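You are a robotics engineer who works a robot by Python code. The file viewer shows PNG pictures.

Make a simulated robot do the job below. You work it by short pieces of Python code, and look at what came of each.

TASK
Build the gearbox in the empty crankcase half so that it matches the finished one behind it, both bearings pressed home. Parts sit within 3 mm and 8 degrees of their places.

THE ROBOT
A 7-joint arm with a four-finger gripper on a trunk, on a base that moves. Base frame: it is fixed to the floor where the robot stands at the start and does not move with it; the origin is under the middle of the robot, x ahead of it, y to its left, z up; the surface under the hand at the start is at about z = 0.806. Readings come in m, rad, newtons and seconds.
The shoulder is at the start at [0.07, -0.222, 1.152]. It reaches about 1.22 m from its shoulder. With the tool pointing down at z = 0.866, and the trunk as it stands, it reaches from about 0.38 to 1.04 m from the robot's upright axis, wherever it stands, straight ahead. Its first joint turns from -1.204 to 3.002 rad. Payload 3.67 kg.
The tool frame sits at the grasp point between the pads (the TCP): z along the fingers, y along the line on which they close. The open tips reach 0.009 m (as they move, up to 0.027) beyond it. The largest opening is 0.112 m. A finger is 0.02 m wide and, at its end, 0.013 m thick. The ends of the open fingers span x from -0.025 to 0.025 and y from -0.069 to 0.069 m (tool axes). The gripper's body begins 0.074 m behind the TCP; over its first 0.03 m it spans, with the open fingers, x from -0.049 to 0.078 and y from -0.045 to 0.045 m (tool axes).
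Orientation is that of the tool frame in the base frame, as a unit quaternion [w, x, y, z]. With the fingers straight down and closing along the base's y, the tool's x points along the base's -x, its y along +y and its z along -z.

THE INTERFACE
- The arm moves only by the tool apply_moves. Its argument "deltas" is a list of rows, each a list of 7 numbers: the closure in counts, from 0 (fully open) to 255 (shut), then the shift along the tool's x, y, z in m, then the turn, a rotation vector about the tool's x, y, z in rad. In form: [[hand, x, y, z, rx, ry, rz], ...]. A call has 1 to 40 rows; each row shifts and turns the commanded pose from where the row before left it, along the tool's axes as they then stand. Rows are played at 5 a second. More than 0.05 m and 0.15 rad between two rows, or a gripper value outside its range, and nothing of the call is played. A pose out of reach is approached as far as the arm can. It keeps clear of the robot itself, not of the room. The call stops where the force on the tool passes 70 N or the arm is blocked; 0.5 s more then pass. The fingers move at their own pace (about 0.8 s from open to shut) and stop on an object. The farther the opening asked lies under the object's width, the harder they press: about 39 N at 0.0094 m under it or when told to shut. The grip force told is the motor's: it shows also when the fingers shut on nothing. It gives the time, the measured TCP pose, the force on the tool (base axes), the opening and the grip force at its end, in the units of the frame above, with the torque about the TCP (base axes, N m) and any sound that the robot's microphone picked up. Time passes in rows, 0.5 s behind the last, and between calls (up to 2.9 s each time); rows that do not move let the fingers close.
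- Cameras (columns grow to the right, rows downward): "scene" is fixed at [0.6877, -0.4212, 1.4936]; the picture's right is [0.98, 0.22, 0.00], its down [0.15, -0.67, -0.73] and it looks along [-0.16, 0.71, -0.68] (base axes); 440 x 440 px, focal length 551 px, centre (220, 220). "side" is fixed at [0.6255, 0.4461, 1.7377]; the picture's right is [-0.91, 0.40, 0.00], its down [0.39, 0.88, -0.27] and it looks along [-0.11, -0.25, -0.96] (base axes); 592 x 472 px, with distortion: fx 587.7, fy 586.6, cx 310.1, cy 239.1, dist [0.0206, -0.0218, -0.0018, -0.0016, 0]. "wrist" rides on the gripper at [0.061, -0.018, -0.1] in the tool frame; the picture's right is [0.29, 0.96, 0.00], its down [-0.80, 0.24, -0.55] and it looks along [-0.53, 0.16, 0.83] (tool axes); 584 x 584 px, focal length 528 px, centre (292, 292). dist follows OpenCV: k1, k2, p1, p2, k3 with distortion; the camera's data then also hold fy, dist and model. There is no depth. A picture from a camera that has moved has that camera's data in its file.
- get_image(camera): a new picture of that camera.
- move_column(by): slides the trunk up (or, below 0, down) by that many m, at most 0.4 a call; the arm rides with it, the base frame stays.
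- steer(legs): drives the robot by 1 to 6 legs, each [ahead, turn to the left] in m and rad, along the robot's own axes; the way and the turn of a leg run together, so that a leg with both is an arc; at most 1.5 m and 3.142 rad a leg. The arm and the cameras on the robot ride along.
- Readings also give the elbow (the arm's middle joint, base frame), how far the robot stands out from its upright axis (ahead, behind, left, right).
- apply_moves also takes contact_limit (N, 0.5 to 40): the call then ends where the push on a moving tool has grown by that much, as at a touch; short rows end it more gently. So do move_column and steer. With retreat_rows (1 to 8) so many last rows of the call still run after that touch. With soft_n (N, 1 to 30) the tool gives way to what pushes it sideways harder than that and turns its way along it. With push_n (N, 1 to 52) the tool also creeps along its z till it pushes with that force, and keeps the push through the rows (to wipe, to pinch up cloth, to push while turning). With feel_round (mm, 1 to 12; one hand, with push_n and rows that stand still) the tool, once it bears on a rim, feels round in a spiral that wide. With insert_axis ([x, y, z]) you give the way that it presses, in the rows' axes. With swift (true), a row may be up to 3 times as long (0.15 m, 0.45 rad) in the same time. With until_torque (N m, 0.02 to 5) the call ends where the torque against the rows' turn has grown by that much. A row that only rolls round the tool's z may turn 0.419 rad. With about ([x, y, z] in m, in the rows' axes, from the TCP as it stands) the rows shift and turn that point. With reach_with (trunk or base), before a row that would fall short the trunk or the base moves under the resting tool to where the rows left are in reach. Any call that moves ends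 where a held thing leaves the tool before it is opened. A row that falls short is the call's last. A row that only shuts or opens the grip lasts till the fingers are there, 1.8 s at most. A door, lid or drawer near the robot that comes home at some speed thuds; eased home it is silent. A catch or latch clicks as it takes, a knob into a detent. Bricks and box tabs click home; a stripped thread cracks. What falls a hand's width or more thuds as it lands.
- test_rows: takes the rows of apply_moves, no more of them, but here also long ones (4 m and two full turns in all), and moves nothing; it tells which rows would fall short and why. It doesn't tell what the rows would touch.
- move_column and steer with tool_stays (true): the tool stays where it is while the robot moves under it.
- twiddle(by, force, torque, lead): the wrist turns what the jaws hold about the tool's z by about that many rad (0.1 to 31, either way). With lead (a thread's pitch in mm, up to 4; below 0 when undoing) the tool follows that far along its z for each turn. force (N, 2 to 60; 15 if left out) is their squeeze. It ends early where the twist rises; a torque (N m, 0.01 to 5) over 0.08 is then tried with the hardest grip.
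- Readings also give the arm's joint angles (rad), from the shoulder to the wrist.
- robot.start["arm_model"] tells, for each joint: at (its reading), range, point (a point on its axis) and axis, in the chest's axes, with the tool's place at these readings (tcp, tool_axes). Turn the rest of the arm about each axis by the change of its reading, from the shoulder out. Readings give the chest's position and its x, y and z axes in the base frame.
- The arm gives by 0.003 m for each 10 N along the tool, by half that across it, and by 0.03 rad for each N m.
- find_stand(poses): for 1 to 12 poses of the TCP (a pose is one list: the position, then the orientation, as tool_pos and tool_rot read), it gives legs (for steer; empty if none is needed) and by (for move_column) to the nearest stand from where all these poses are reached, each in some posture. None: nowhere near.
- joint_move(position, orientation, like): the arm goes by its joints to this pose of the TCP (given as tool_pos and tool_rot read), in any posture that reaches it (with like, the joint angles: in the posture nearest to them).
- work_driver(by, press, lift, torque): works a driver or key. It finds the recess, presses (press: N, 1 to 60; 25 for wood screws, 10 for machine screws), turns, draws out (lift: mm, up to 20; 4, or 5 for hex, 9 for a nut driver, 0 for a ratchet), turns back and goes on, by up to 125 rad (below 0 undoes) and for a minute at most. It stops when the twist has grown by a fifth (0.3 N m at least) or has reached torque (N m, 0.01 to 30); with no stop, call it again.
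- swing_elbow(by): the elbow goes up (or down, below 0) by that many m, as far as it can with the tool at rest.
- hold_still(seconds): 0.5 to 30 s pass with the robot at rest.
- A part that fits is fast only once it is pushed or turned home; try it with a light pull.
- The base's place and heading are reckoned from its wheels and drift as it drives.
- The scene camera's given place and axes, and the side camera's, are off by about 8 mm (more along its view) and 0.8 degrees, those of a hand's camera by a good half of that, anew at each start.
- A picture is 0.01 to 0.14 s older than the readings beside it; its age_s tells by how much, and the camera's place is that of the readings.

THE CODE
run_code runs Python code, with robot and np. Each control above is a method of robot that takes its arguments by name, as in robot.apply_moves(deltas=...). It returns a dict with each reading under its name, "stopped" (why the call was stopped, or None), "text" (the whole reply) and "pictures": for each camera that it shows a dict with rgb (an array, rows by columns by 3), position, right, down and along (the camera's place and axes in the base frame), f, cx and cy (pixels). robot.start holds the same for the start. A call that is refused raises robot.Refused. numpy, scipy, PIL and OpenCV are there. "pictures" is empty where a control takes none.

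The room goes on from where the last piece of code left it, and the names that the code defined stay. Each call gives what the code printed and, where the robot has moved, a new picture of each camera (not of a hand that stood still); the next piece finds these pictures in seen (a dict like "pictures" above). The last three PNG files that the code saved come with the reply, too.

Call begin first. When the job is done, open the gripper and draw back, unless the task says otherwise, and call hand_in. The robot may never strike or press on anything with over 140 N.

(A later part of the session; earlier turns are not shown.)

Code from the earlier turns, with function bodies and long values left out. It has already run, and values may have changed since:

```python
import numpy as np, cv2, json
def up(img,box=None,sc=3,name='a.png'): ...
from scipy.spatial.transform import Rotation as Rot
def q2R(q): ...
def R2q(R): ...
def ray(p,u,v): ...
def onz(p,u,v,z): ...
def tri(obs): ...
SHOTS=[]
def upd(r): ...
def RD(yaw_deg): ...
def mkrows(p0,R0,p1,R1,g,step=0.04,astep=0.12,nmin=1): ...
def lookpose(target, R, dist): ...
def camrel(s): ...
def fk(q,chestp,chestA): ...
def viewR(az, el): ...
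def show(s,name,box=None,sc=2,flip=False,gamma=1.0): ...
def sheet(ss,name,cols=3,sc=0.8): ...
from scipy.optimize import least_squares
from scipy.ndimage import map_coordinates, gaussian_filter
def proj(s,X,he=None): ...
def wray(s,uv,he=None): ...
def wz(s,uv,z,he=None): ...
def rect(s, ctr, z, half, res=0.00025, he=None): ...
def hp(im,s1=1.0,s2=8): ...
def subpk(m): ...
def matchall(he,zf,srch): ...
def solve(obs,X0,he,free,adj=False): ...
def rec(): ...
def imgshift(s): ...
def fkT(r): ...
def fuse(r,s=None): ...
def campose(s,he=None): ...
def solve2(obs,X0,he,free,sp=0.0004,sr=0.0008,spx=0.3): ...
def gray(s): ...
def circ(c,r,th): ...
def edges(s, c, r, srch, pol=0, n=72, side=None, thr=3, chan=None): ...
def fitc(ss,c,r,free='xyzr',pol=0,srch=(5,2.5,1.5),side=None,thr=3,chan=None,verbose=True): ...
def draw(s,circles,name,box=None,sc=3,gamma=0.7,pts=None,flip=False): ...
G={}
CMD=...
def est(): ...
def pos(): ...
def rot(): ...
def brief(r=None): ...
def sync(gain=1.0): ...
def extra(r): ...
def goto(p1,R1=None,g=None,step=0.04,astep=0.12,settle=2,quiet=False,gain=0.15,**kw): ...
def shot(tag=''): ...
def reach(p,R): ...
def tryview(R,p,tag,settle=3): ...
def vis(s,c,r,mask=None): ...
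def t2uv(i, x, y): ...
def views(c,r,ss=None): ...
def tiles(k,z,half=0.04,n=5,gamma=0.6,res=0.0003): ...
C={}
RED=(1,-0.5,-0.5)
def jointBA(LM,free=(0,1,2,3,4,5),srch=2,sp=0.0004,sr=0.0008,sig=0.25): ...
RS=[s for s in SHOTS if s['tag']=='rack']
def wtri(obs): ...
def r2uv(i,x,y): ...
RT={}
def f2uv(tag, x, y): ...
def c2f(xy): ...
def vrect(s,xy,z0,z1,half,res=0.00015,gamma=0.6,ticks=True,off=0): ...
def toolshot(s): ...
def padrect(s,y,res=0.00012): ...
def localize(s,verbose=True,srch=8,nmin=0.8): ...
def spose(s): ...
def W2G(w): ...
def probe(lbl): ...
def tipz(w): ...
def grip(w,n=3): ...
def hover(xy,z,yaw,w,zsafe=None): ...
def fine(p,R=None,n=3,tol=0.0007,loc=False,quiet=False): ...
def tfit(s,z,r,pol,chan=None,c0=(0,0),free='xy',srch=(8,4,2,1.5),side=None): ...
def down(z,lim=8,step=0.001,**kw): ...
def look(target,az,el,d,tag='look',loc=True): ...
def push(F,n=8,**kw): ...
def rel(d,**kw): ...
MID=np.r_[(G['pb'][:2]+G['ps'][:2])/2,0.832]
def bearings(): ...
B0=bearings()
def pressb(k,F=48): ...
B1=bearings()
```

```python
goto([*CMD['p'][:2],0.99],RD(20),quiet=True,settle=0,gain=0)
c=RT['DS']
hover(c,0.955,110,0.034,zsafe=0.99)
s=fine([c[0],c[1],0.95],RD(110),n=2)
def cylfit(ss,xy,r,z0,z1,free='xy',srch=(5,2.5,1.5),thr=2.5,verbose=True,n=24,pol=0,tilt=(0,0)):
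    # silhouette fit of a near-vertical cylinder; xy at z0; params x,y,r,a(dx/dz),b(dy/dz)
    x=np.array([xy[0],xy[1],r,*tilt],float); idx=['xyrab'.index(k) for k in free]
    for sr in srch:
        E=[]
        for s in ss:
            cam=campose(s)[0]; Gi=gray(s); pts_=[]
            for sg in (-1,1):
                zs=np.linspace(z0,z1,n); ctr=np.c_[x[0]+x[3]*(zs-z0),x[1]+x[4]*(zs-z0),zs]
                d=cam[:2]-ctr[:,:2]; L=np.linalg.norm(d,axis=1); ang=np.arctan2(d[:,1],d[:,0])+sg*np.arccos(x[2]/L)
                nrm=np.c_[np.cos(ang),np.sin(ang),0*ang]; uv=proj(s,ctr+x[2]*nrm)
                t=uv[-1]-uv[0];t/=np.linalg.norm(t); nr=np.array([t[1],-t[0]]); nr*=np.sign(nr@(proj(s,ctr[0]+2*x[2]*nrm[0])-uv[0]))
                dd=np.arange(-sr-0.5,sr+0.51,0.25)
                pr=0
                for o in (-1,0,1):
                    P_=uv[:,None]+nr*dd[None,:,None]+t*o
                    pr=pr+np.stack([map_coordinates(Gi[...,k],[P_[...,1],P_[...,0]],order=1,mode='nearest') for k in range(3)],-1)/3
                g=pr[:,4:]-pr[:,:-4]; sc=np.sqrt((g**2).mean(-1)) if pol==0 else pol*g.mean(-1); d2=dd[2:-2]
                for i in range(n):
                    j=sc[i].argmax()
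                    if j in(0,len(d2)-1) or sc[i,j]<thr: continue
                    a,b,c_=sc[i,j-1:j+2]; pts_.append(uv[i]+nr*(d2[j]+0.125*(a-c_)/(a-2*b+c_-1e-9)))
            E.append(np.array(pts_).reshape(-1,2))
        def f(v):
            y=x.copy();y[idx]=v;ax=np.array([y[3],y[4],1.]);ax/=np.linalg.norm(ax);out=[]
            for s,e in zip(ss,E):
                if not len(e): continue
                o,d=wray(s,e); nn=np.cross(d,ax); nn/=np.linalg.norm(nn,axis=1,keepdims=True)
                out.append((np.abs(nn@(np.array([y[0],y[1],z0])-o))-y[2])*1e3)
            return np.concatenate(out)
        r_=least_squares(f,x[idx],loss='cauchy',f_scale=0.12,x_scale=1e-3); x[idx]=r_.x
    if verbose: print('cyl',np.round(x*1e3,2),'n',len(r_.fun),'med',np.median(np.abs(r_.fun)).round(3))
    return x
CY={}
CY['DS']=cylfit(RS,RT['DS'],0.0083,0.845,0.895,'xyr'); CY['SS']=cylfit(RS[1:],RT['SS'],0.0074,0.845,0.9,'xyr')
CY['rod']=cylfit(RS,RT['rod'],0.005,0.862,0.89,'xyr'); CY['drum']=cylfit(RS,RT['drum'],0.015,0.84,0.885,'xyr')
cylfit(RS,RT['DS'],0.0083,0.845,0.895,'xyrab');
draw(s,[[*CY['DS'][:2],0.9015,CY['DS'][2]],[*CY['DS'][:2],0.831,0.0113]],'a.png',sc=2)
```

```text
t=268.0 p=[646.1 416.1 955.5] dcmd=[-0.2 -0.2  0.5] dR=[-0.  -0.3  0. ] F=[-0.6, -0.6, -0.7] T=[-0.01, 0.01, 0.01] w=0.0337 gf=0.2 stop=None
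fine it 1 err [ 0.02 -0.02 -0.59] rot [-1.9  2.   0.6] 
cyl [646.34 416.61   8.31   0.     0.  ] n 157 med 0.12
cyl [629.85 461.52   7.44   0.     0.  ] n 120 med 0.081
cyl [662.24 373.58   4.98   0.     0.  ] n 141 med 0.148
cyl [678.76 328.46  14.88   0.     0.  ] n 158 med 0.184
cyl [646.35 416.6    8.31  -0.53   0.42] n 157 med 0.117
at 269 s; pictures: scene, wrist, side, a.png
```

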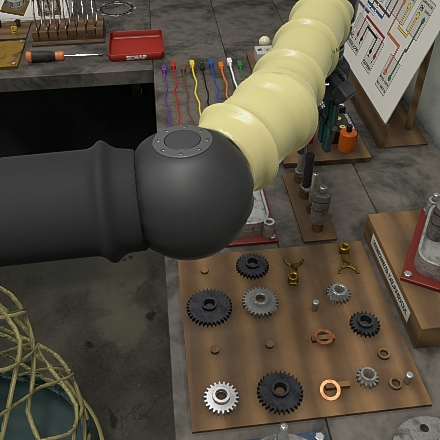

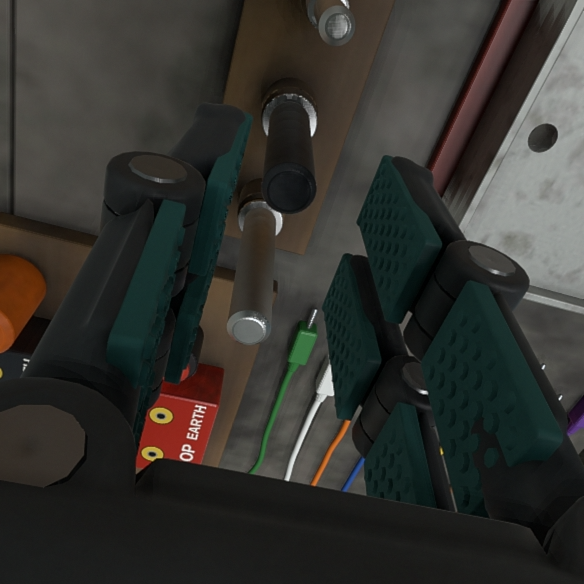

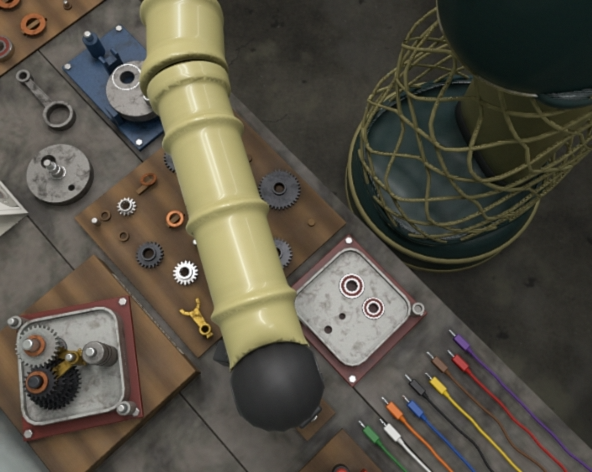

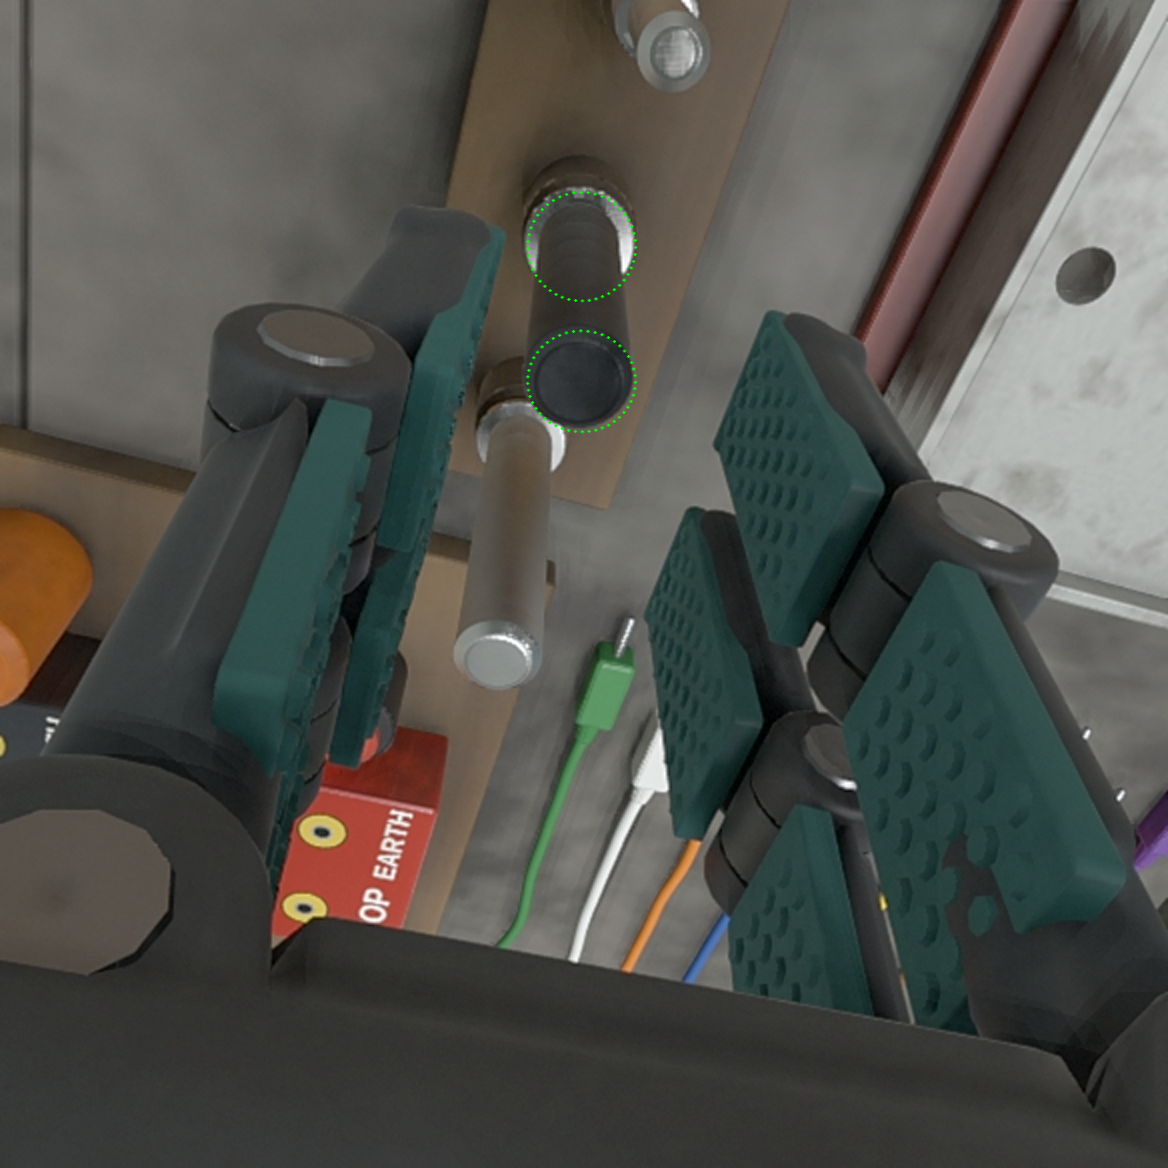

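```python
x=cylfit(RS+[s],CY['DS'],0.0083,0.845,0.89,'xy')
c=np.r_[x[:2],0.903]
r=goto([c[0],c[1],0.906],step=0.005,contact_limit=4,gain=0)
s=fine([c[0],c[1],0.905],n=2,tol=0.0005)
x2=cylfit([s],c,0.0083,0.85,0.895,'xy'); print('rel tool',s['R'].T@(np.r_[x2[:2],0]-np.r_[s['P'][:2],0])*1e3)
draw(s,[[*x2[:2],0.9015,CY['DS'][2]],[*x2[:2],0.831,0.0113]],'a.png',(142,60,442,360),4)
```

```text
cyl [646.52 416.74   8.3    0.     0.  ] n 193 med 0.152
t=271.3 p=[647.4 417.8 906.1] dcmd=[0.9 1.1 0.1] dR=[-0.1  0.1 -0. ] F=[0.3, 0.5, -0.9] T=[-0.02, -0.01, 0.02] w=0.0337 gf=0.1 stop=None
fine it 2 err [ 0.02 -0.42 -0.27] rot [ 6.9  3.1 -0.6] 
cyl [647.96 416.12   8.3    0.     0.  ] n 45 med 0.079
rel tool [ 0.6727 -1.2641 -0.0058]
at 273 s; pictures: scene, wrist, side, a.png
```

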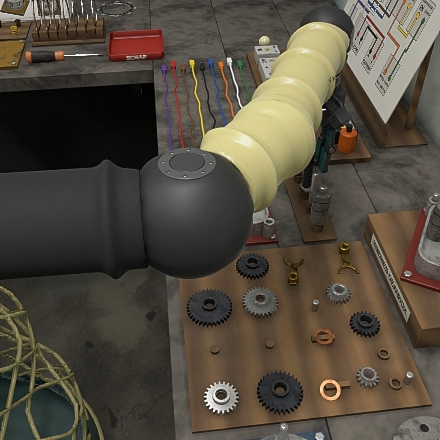

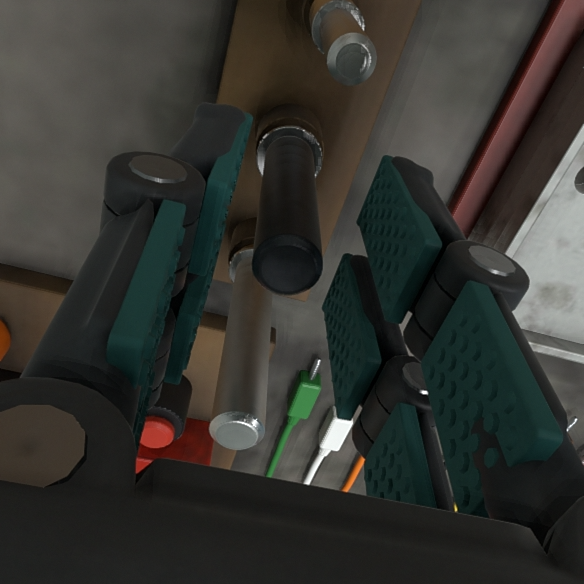

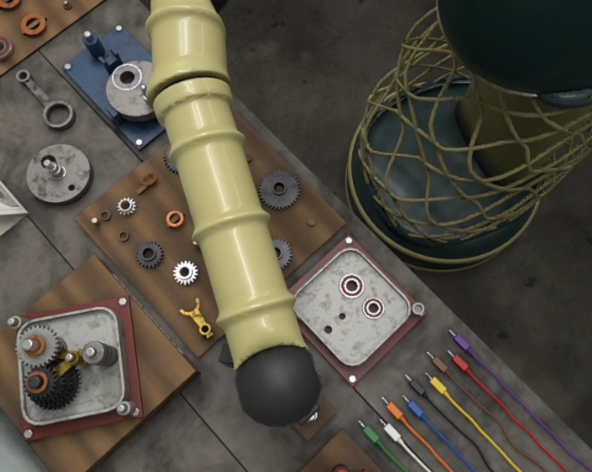

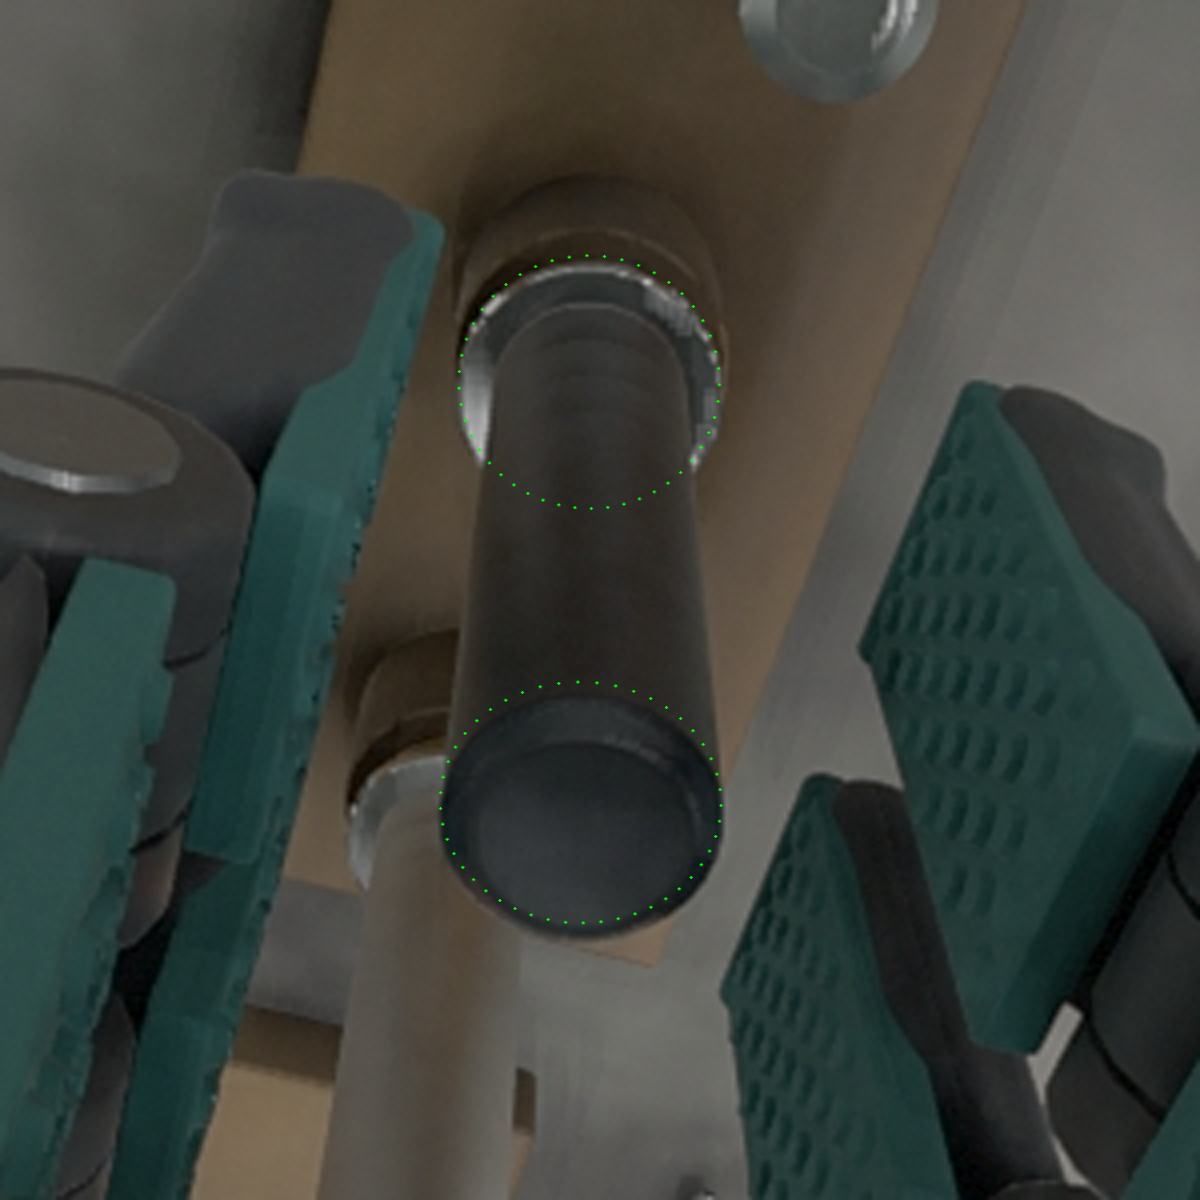

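```python
def fine(p,R=None,n=3,tol=0.0007,loc=False,quiet=False,rtol=0.005):
    p=np.array(p,float); R=CMD['R'] if R is None else R
    for i in range(n+1):
        s=shot('fine'); SHOTS.pop()
        if loc: localize(s,False)
        pm,Rm=spose(s); e=pm-p; er=Rot.from_matrix(Rm@R.T).as_rotvec()
        if (np.linalg.norm(e[:2])<tol and abs(e[2])<max(1.3*tol,0.0008) and np.linalg.norm(er[:2])<rtol) or i==n: break
        k=0.9 if i==0 else 0.6
        CMD['p']=CMD['p']+k*(pm-CMD['p']); CMD['R']=Rot.from_rotvec(0.45*Rot.from_matrix(Rm@CMD['R'].T).as_rotvec()).as_matrix()@CMD['R']
        r=goto(p,R,quiet=True,gain=0,settle=2)
        if r['stopped']: break
    if not quiet: print('fine it',i,'err',np.round(e*1e3,2),'rot',np.round(er*1e3,1),'loc' if 'adj' in s else '')
    return s
tgp=s['P']+s['R']@np.array([-0.0002,-0.0008,0]); tgp[2]=0.905
s=fine(tgp,RD(110),n=2,tol=0.0004)
r=grip(0.012,3); r=grip(0.0,3)
sg=shot('DS_g'); print(sg['P'])
r=rel([0,0,0.03],step=0.005,contact_limit=12)
r=rel([0,0,0.02],step=0.01)
s=shot('DS_h'); show(s,'a.png',(142,60,442,360),4,False,0.6); show(sg,'b.png',(142,60,442,360),4,False,0.6)
```

```text
fine it 2 err [-0.8  -0.72  1.16] rot [ 2.3 -1.6 -1.1] 
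t=275.2 p=[647.2 416.3 906.2] dcmd=[-0.  -0.5  1.2] dR=[ 0.1 -0.1 -0.1] F=[0.3, -0.6, -0.3] T=[0.0, 0.01, 0.01] w=0.0135 gf=5.9 stop=None
t=276.2 p=[646.8 416.7 906.2] dcmd=[-0.4 -0.1  1.2] dR=[ 0.1 -0.1 -0. ] F=[1.2, 0.1, 0.4] T=[-0.01, -0.01, 0.01] w=0.0131 gf=38.9 stop=None
[0.6469 0.4164 0.9064]
t=278.3 p=[644.2 417.5 935.1] dcmd=[-3.   0.7  0.1] dR=[ 0.1 -0.  -0. ] F=[-0.6, -0.3, -2.4] T=[0.0, -0.01, -0.01] w=0.0131 gf=38.5 stop=None
t=279.5 p=[645.2 416.9 955.9] dcmd=[-2.1  0.1  0.9] dR=[ 0.1  0.  -0. ] F=[0.4, -1.5, -2.5] T=[-0.01, -0.01, -0.05] w=0.0131 gf=38.7 stop=None
at 280 s; pictures: scene, wrist, side, a.png, b.png
```

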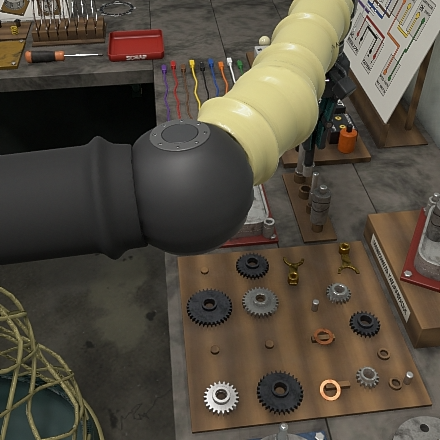

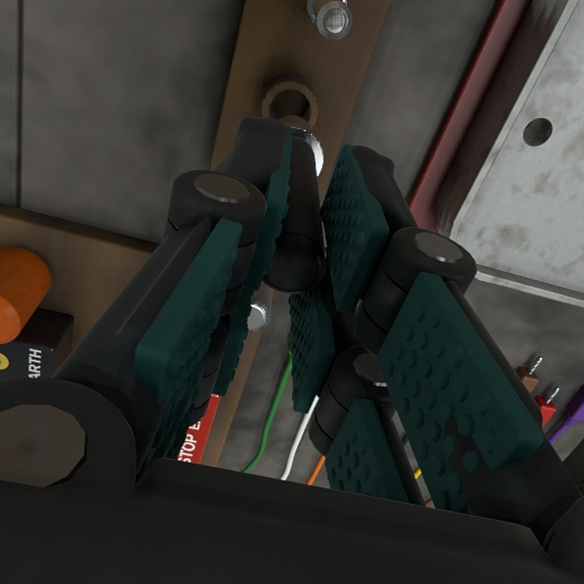

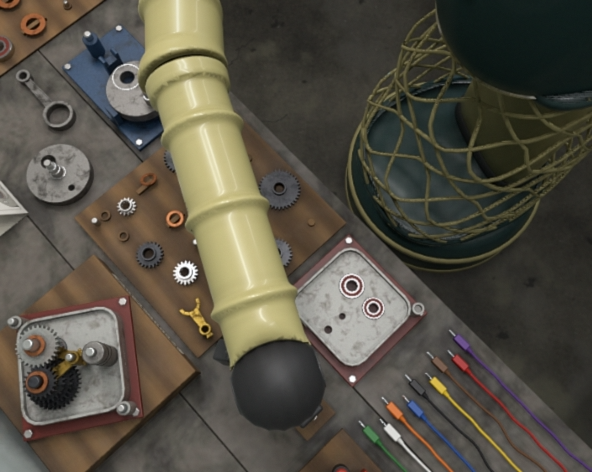

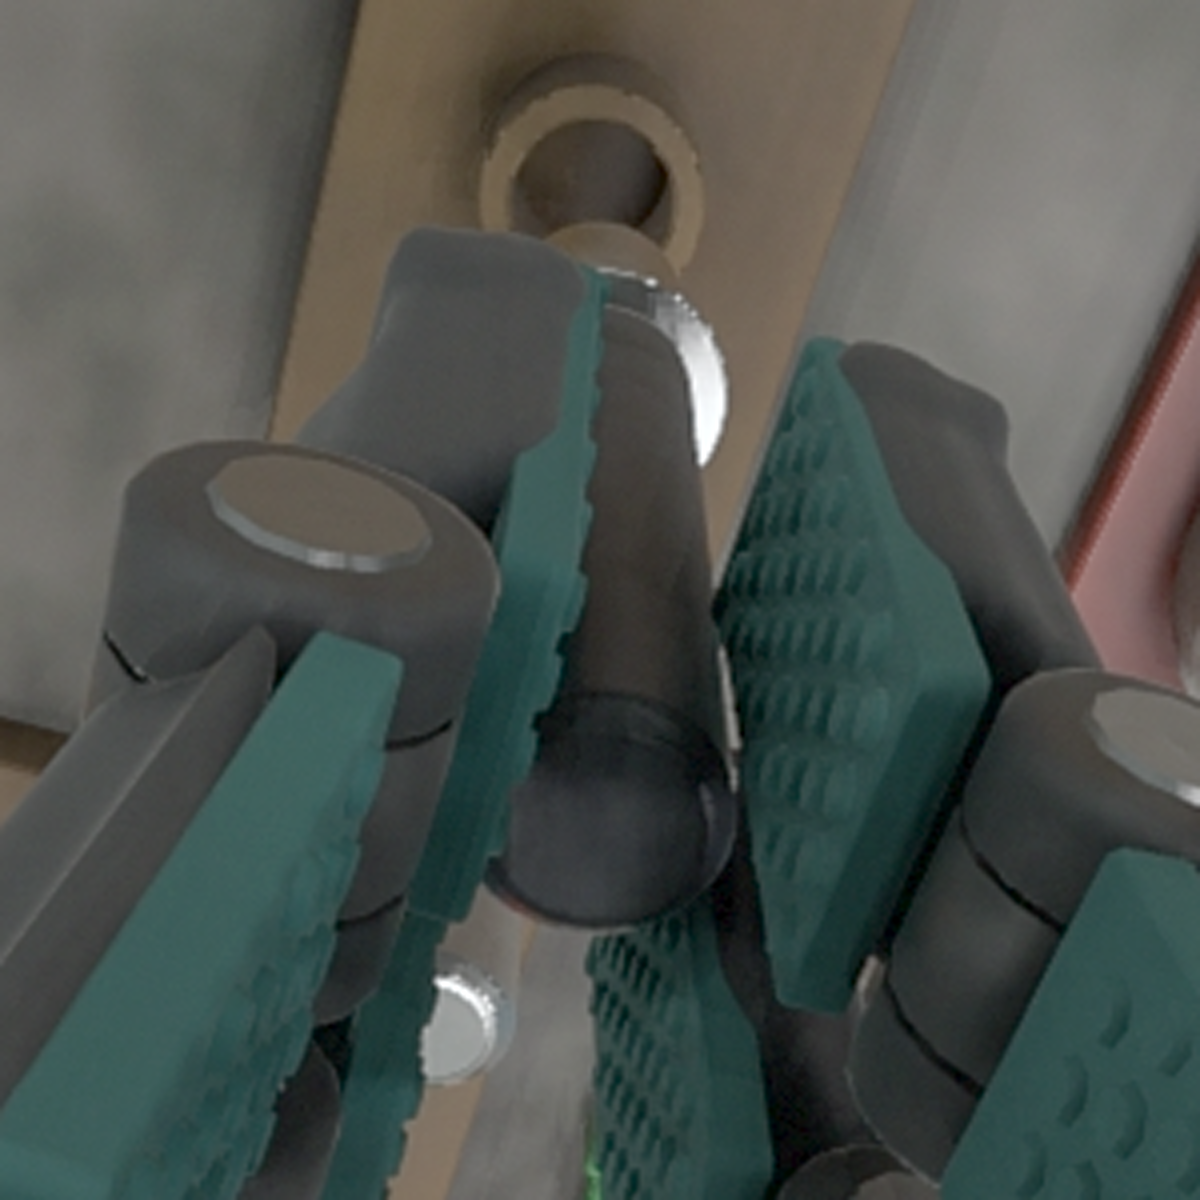

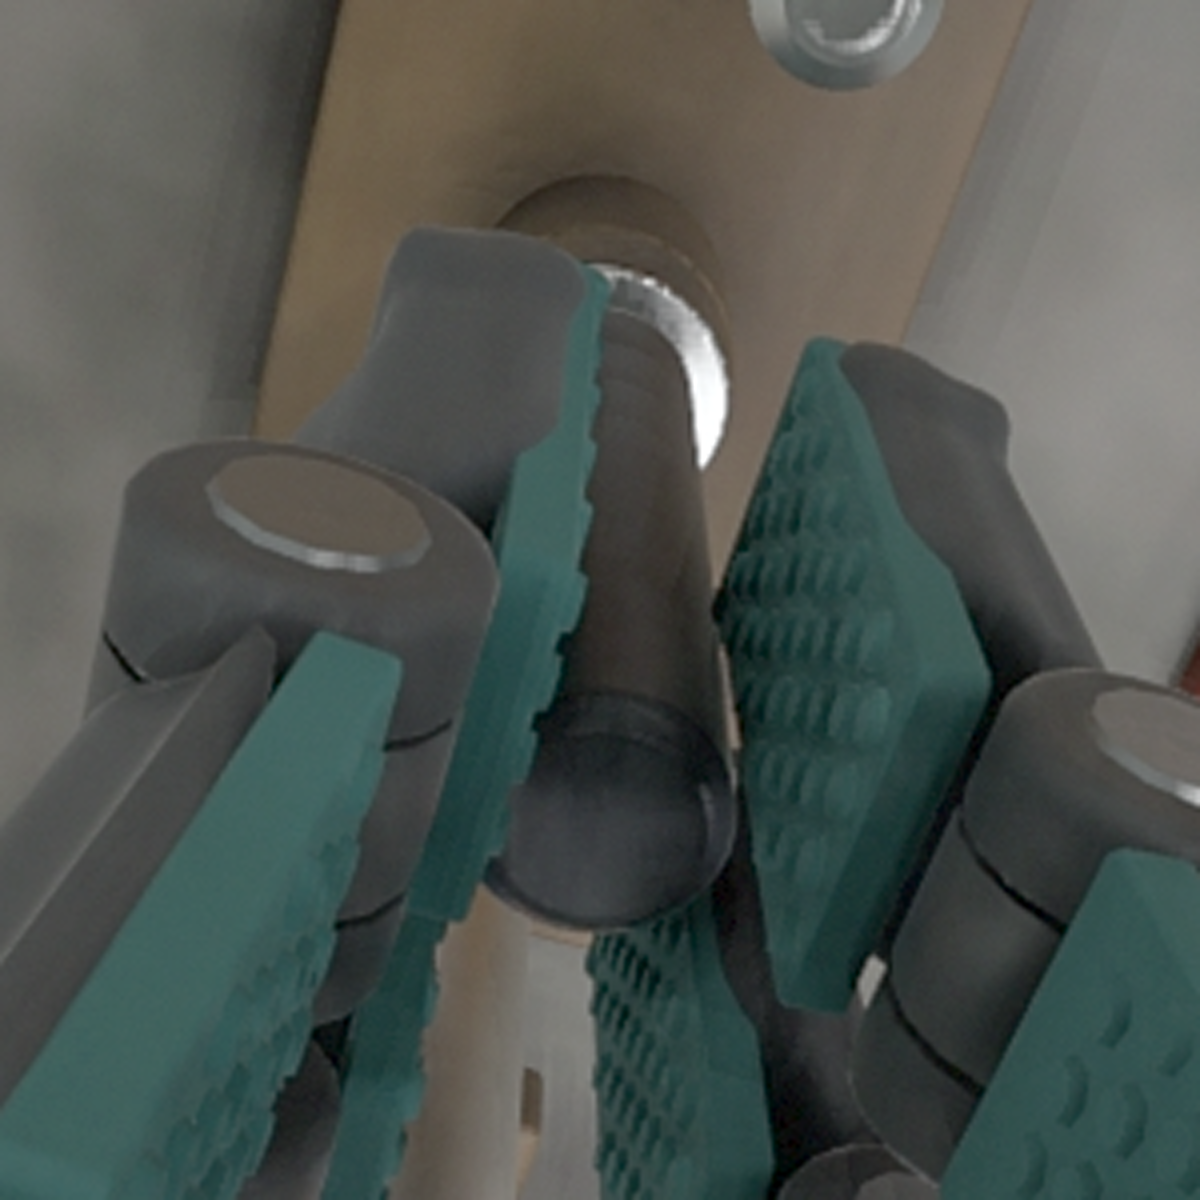

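```python
t=toolshot(s)
def rside(th,a0): # the side of a held round part that the near finger does not hide
    d=(th-a0+np.pi)%(2*np.pi)-np.pi; return (d>0.15)&(d<1.9)
x=fitc([t],[0,-0.0002,0.0754],0.0083,'xy',pol=1,side=lambda th,a0:rside(th,a0),srch=(3,2,1.5))
x=fitc([t],[0,-0.0002,0.0765],0.0113,'xy',pol=-1,side=lambda th,a0:rside(th,a0),srch=(3,2,1.5))
draw(t,[[0,-0.0002,0.0754,0.0083],[0,-0.0002,0.0765,0.0113],[0,-0.0002,0.099,0.0083],[0,-0.0002,0.0045,0.0083]],'a.png',(222,90,372,310),6,0.6)
HB=0.1004
R=RD(110); tg=np.r_[G['pb'][:2],0]-R@np.array([0,-0.0002,0])
goto([*CMD['p'][:2],1.03],quiet=True,settle=0,gain=0)
hover(tg,0.8317+0.012+HB,110,None,zsafe=1.03)
s=fine([tg[0],tg[1],0.8317+0.004+HB],R,loc=True,tol=0.0004,n=4); localize(s)
draw(s,[[*G['pb'][:2],0.8317,0.0085],[*G['pb'][:2],0.8317,0.01665]],'b.png',(192,20,442,270),5)
```

```text
circle [-0.58  0.22 75.4   8.3 ] n 19 med 0.074
circle [-0.26 -0.16 76.5  11.3 ] n 19 med 0.073
t=283.0 p=[491.3 310.9 945.7] dcmd=[-2.8  1.   1.6] dR=[ 0.2  0.  -0. ] F=[-0.3, -0.9, -0.8] T=[0.03, 0.02, 0.02] w=0.0131 gf=39.4 stop=None
fine it 3 err [ 0.29 -0.09 -0.41] rot [ 1.9 -1.5 -0.1] loc
loc n=78 adj=[ 0.08 -0.18  0.5  -0.11 -0.   -0.3 ] med=0.12px
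at 285 s; pictures: scene, wrist, side, a.png, b.png
```

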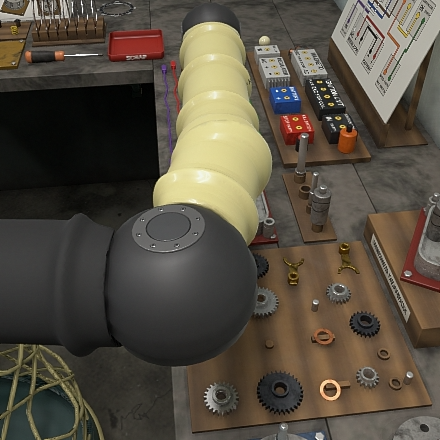

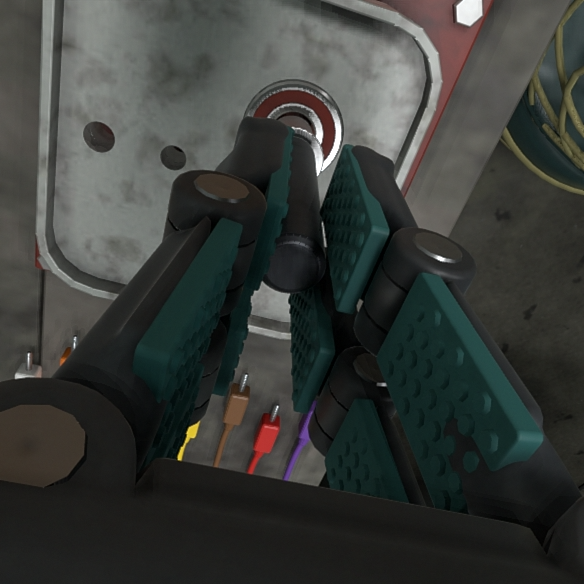

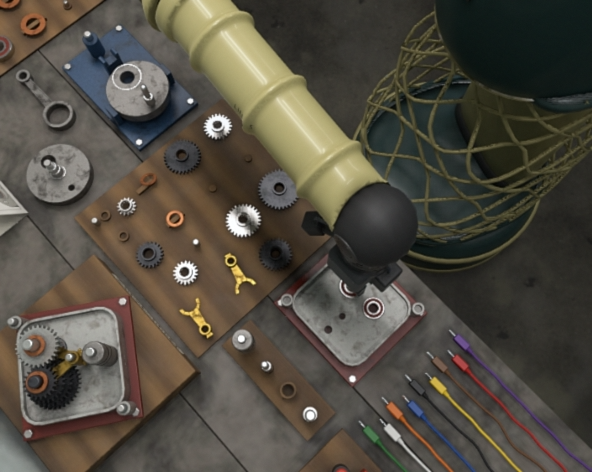

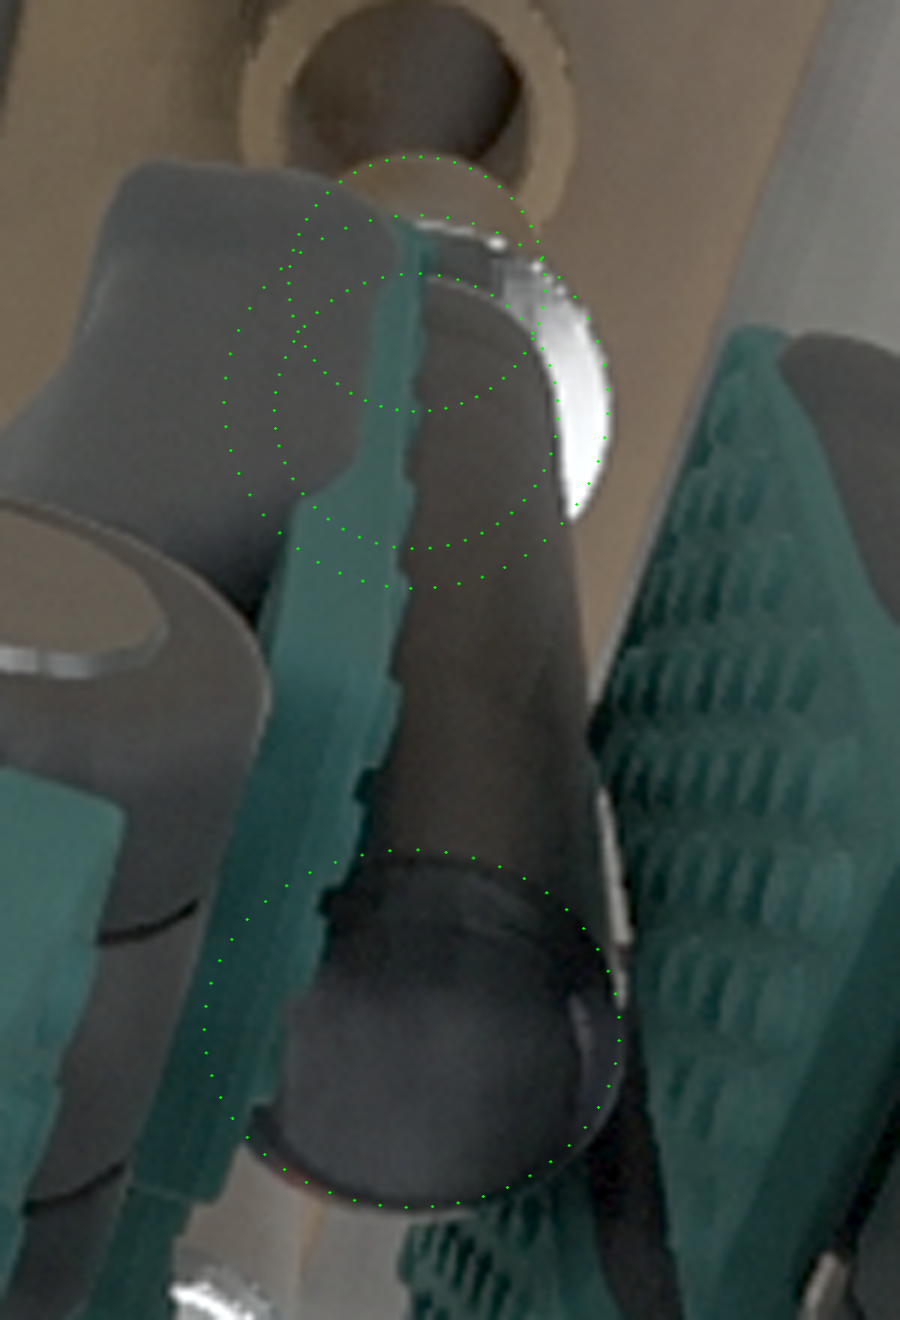

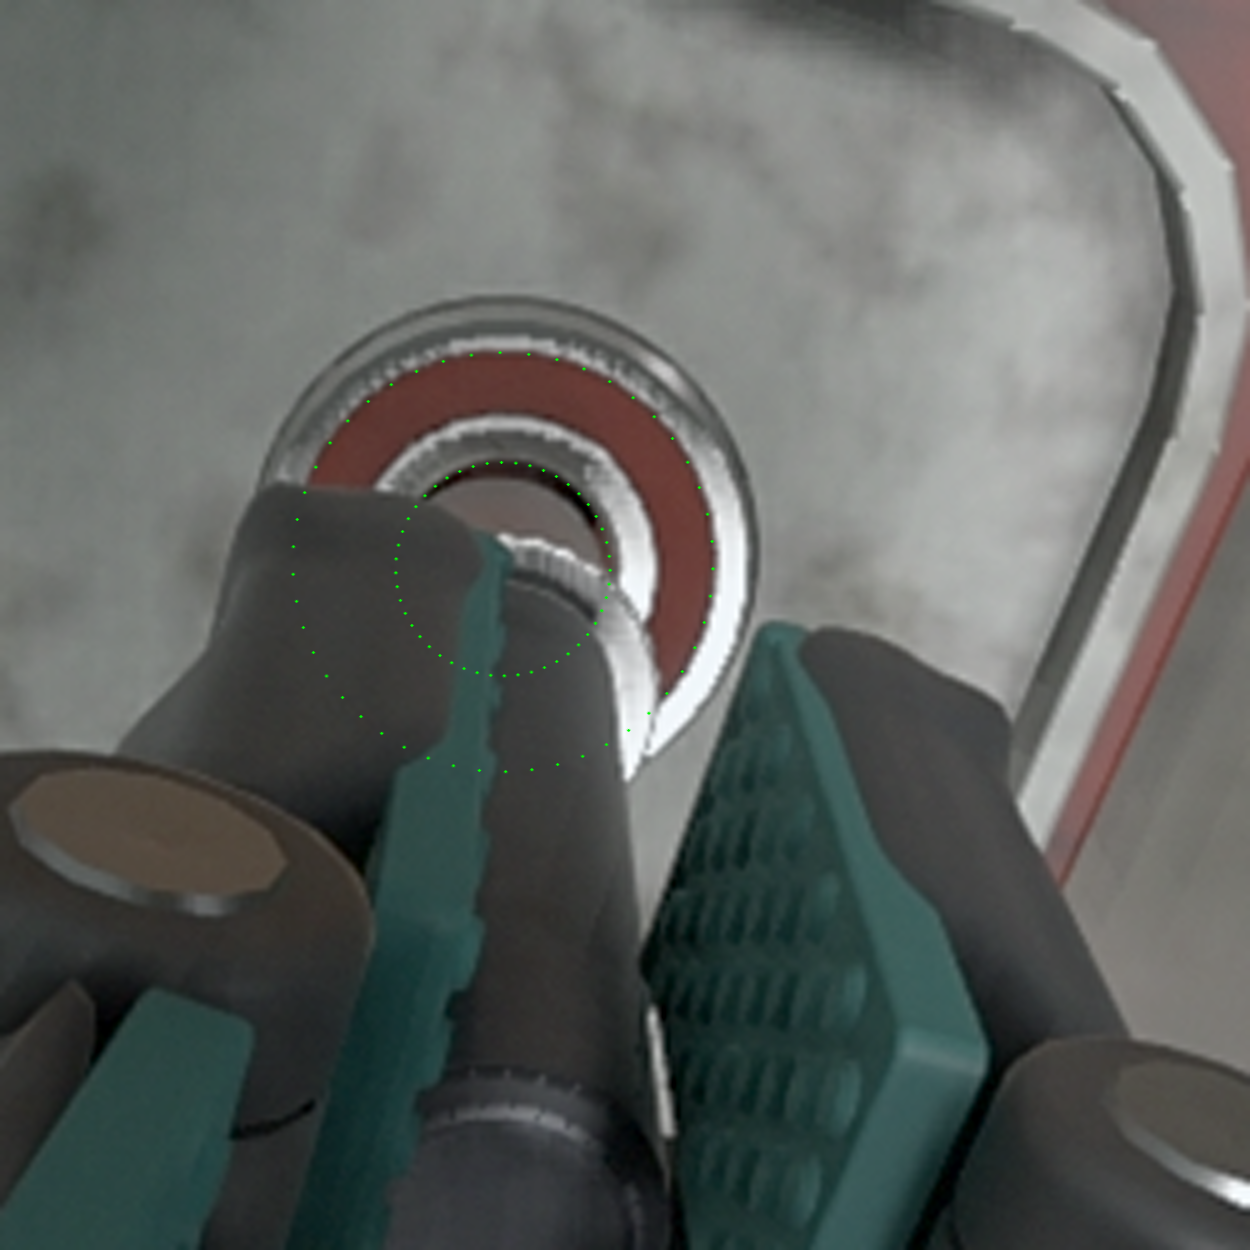

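```python
r=down(0.906,8,0.001)
s=shot('in'); localize(s); print(spose(s)[0]*1e3-[*tg[:2]*1e3,0])
show(s,'a.png',(192,40,442,320),4,False,0.7)
```

```text
t=292.4 p=[493.6 310.  909.1] dcmd=[-0.4  0.1  0. ] dR=[-0.1 -0.   0. ] F=[-0.6, 0.5, -1.3] T=[0.07, 0.06, -0.01] w=0.0131 gf=37.9 stop=stopped in row 33: the force on the tool changed by as much as was asked; the commanded pose now lies on the row's line, as far along as the tool got
loc n=77 adj=[ 0.49 -0.14 -0.4  -0.35  0.08 -0.29] med=0.14px
[  0.3265  -0.4622 908.3764]
at 292 s; pictures: scene, wrist, side, a.png
```

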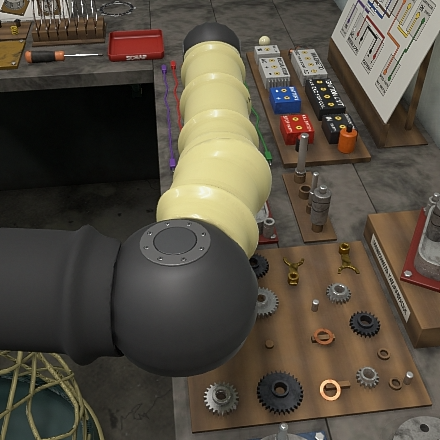

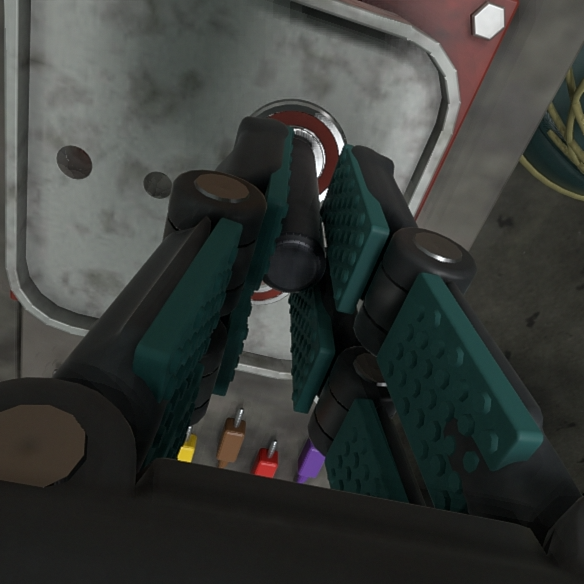

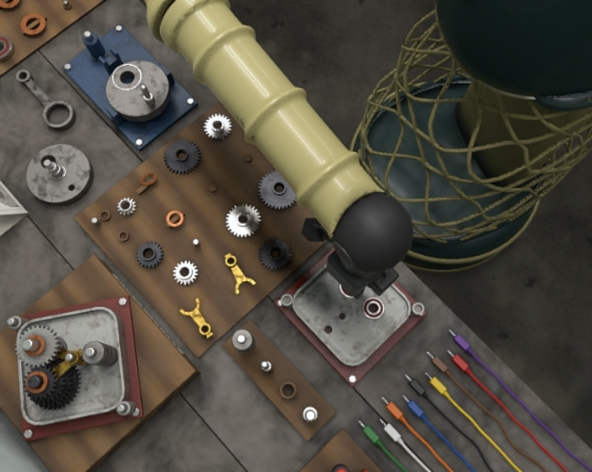

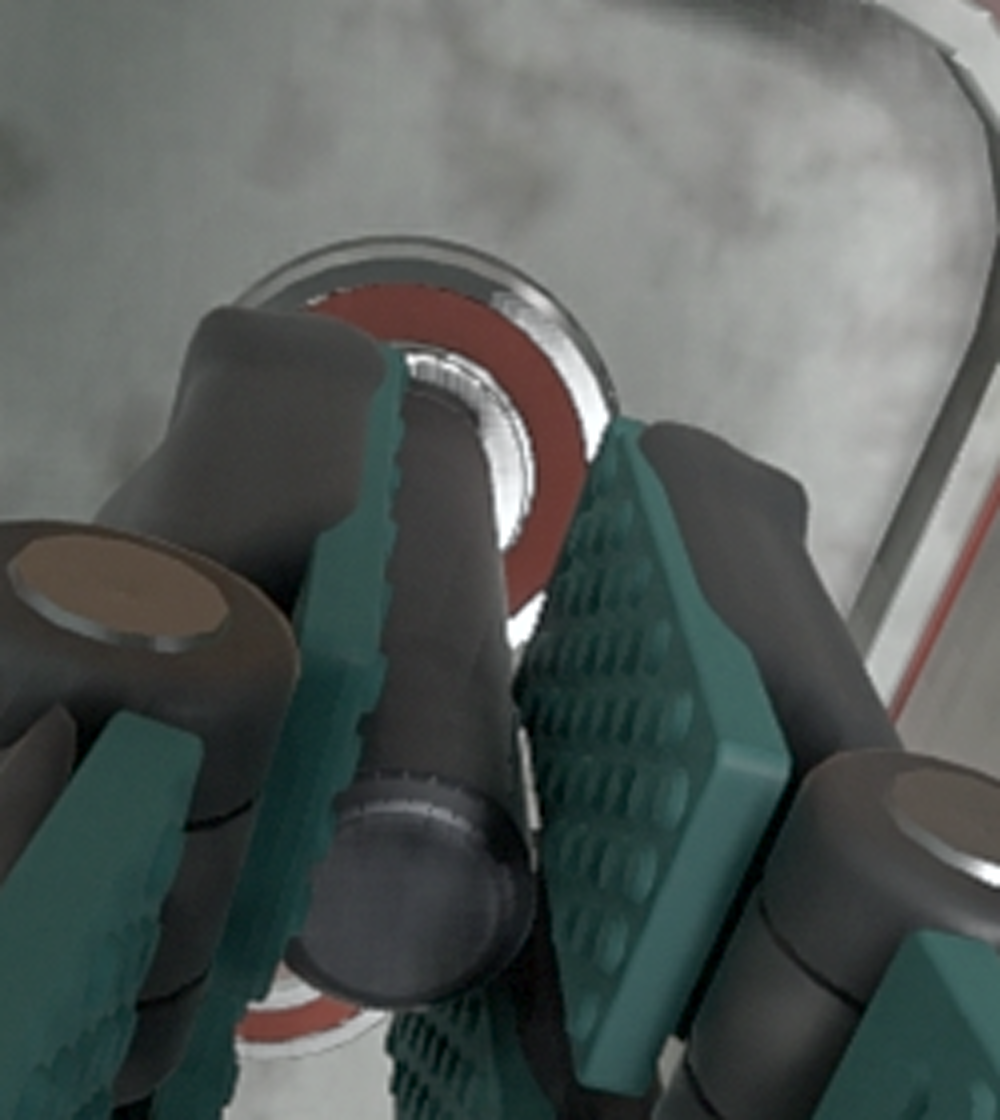

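```python
r=push(25,6)
z0=pos()[2]
r=goto([*CMD['p'][:2],z0],gain=0,step=0.003)
r=goto([*CMD['p'][:2],z0+0.003],gain=0,step=0.0007,contact_limit=5,settle=3)
print(r['text'].split('\n')[-2:])
```

```text
t=293.9 p=[494.9 310.5 908.3] dcmd=[ 0.9  0.7 -0.8] dR=[-0.  -0.2  0. ] F=[0.6, -0.4, 22.5] T=[-0.12, 0.03, -0.03] w=0.0131 gf=39.0 stop=None
   >> mean force: [-0.08, -0.16, 19.4]
t=294.9 p=[494.7 309.7 907. ] dcmd=[ 0.6 -0.2 -1.2] dR=[-0.2 -0.1 -0. ] F=[-0.6, 0.3, 6.8] T=[0.0, 0.04, -0.05] w=0.0131 gf=38.6 stop=None
t=296.7 p=[494.7 310.6 907.4] dcmd=[ 0.6  0.7 -3.9] dR=[-0.3 -0.  -0. ] F=[0.4, -0.8, -1.7] T=[-0.09, 0.04, -0.01] w=0.0131 gf=38.9 stop=None
['chest position: [0.0004, -0.0, 1.155]', 'chest axes: [[1.0, -0.0001, -0.0002], [0.0001, 1.0, 0.0], [0.0002, 0.0, 1.0]]']
at 297 s; pictures: scene, wrist, side
```

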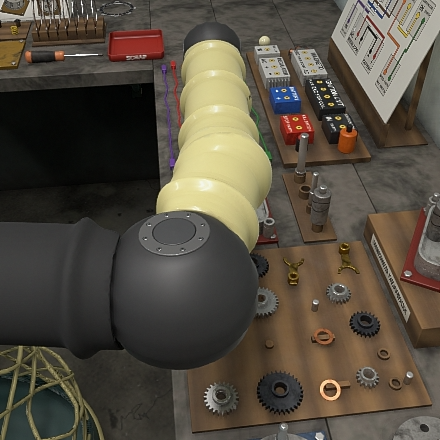

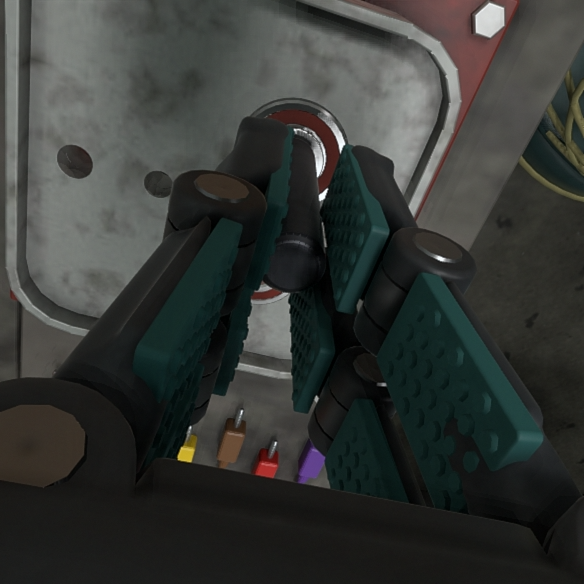

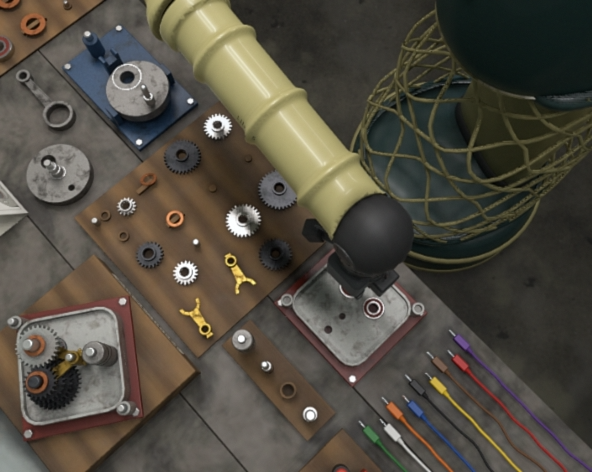

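```python
sync()
r=goto(CMD['p']+[0,0,0.0025],gain=0,step=0.0007,contact_limit=5,settle=3)
print([l for l in r['text'].split('\n') if 'mean' in l])
```

```text
t=298.3 p=[495.  309.2 909.4] dcmd=[ 0.4 -1.4 -0.6] dR=[ 0.3  0.  -0.1] F=[-0.4, 1.9, -1.3] T=[0.08, 0.0, 0.0] w=0.0131 gf=38.3 stop=None
['mean force: [-0.37, 1.21, -1.38]']
at 298 s; pictures: scene, wrist, side
```

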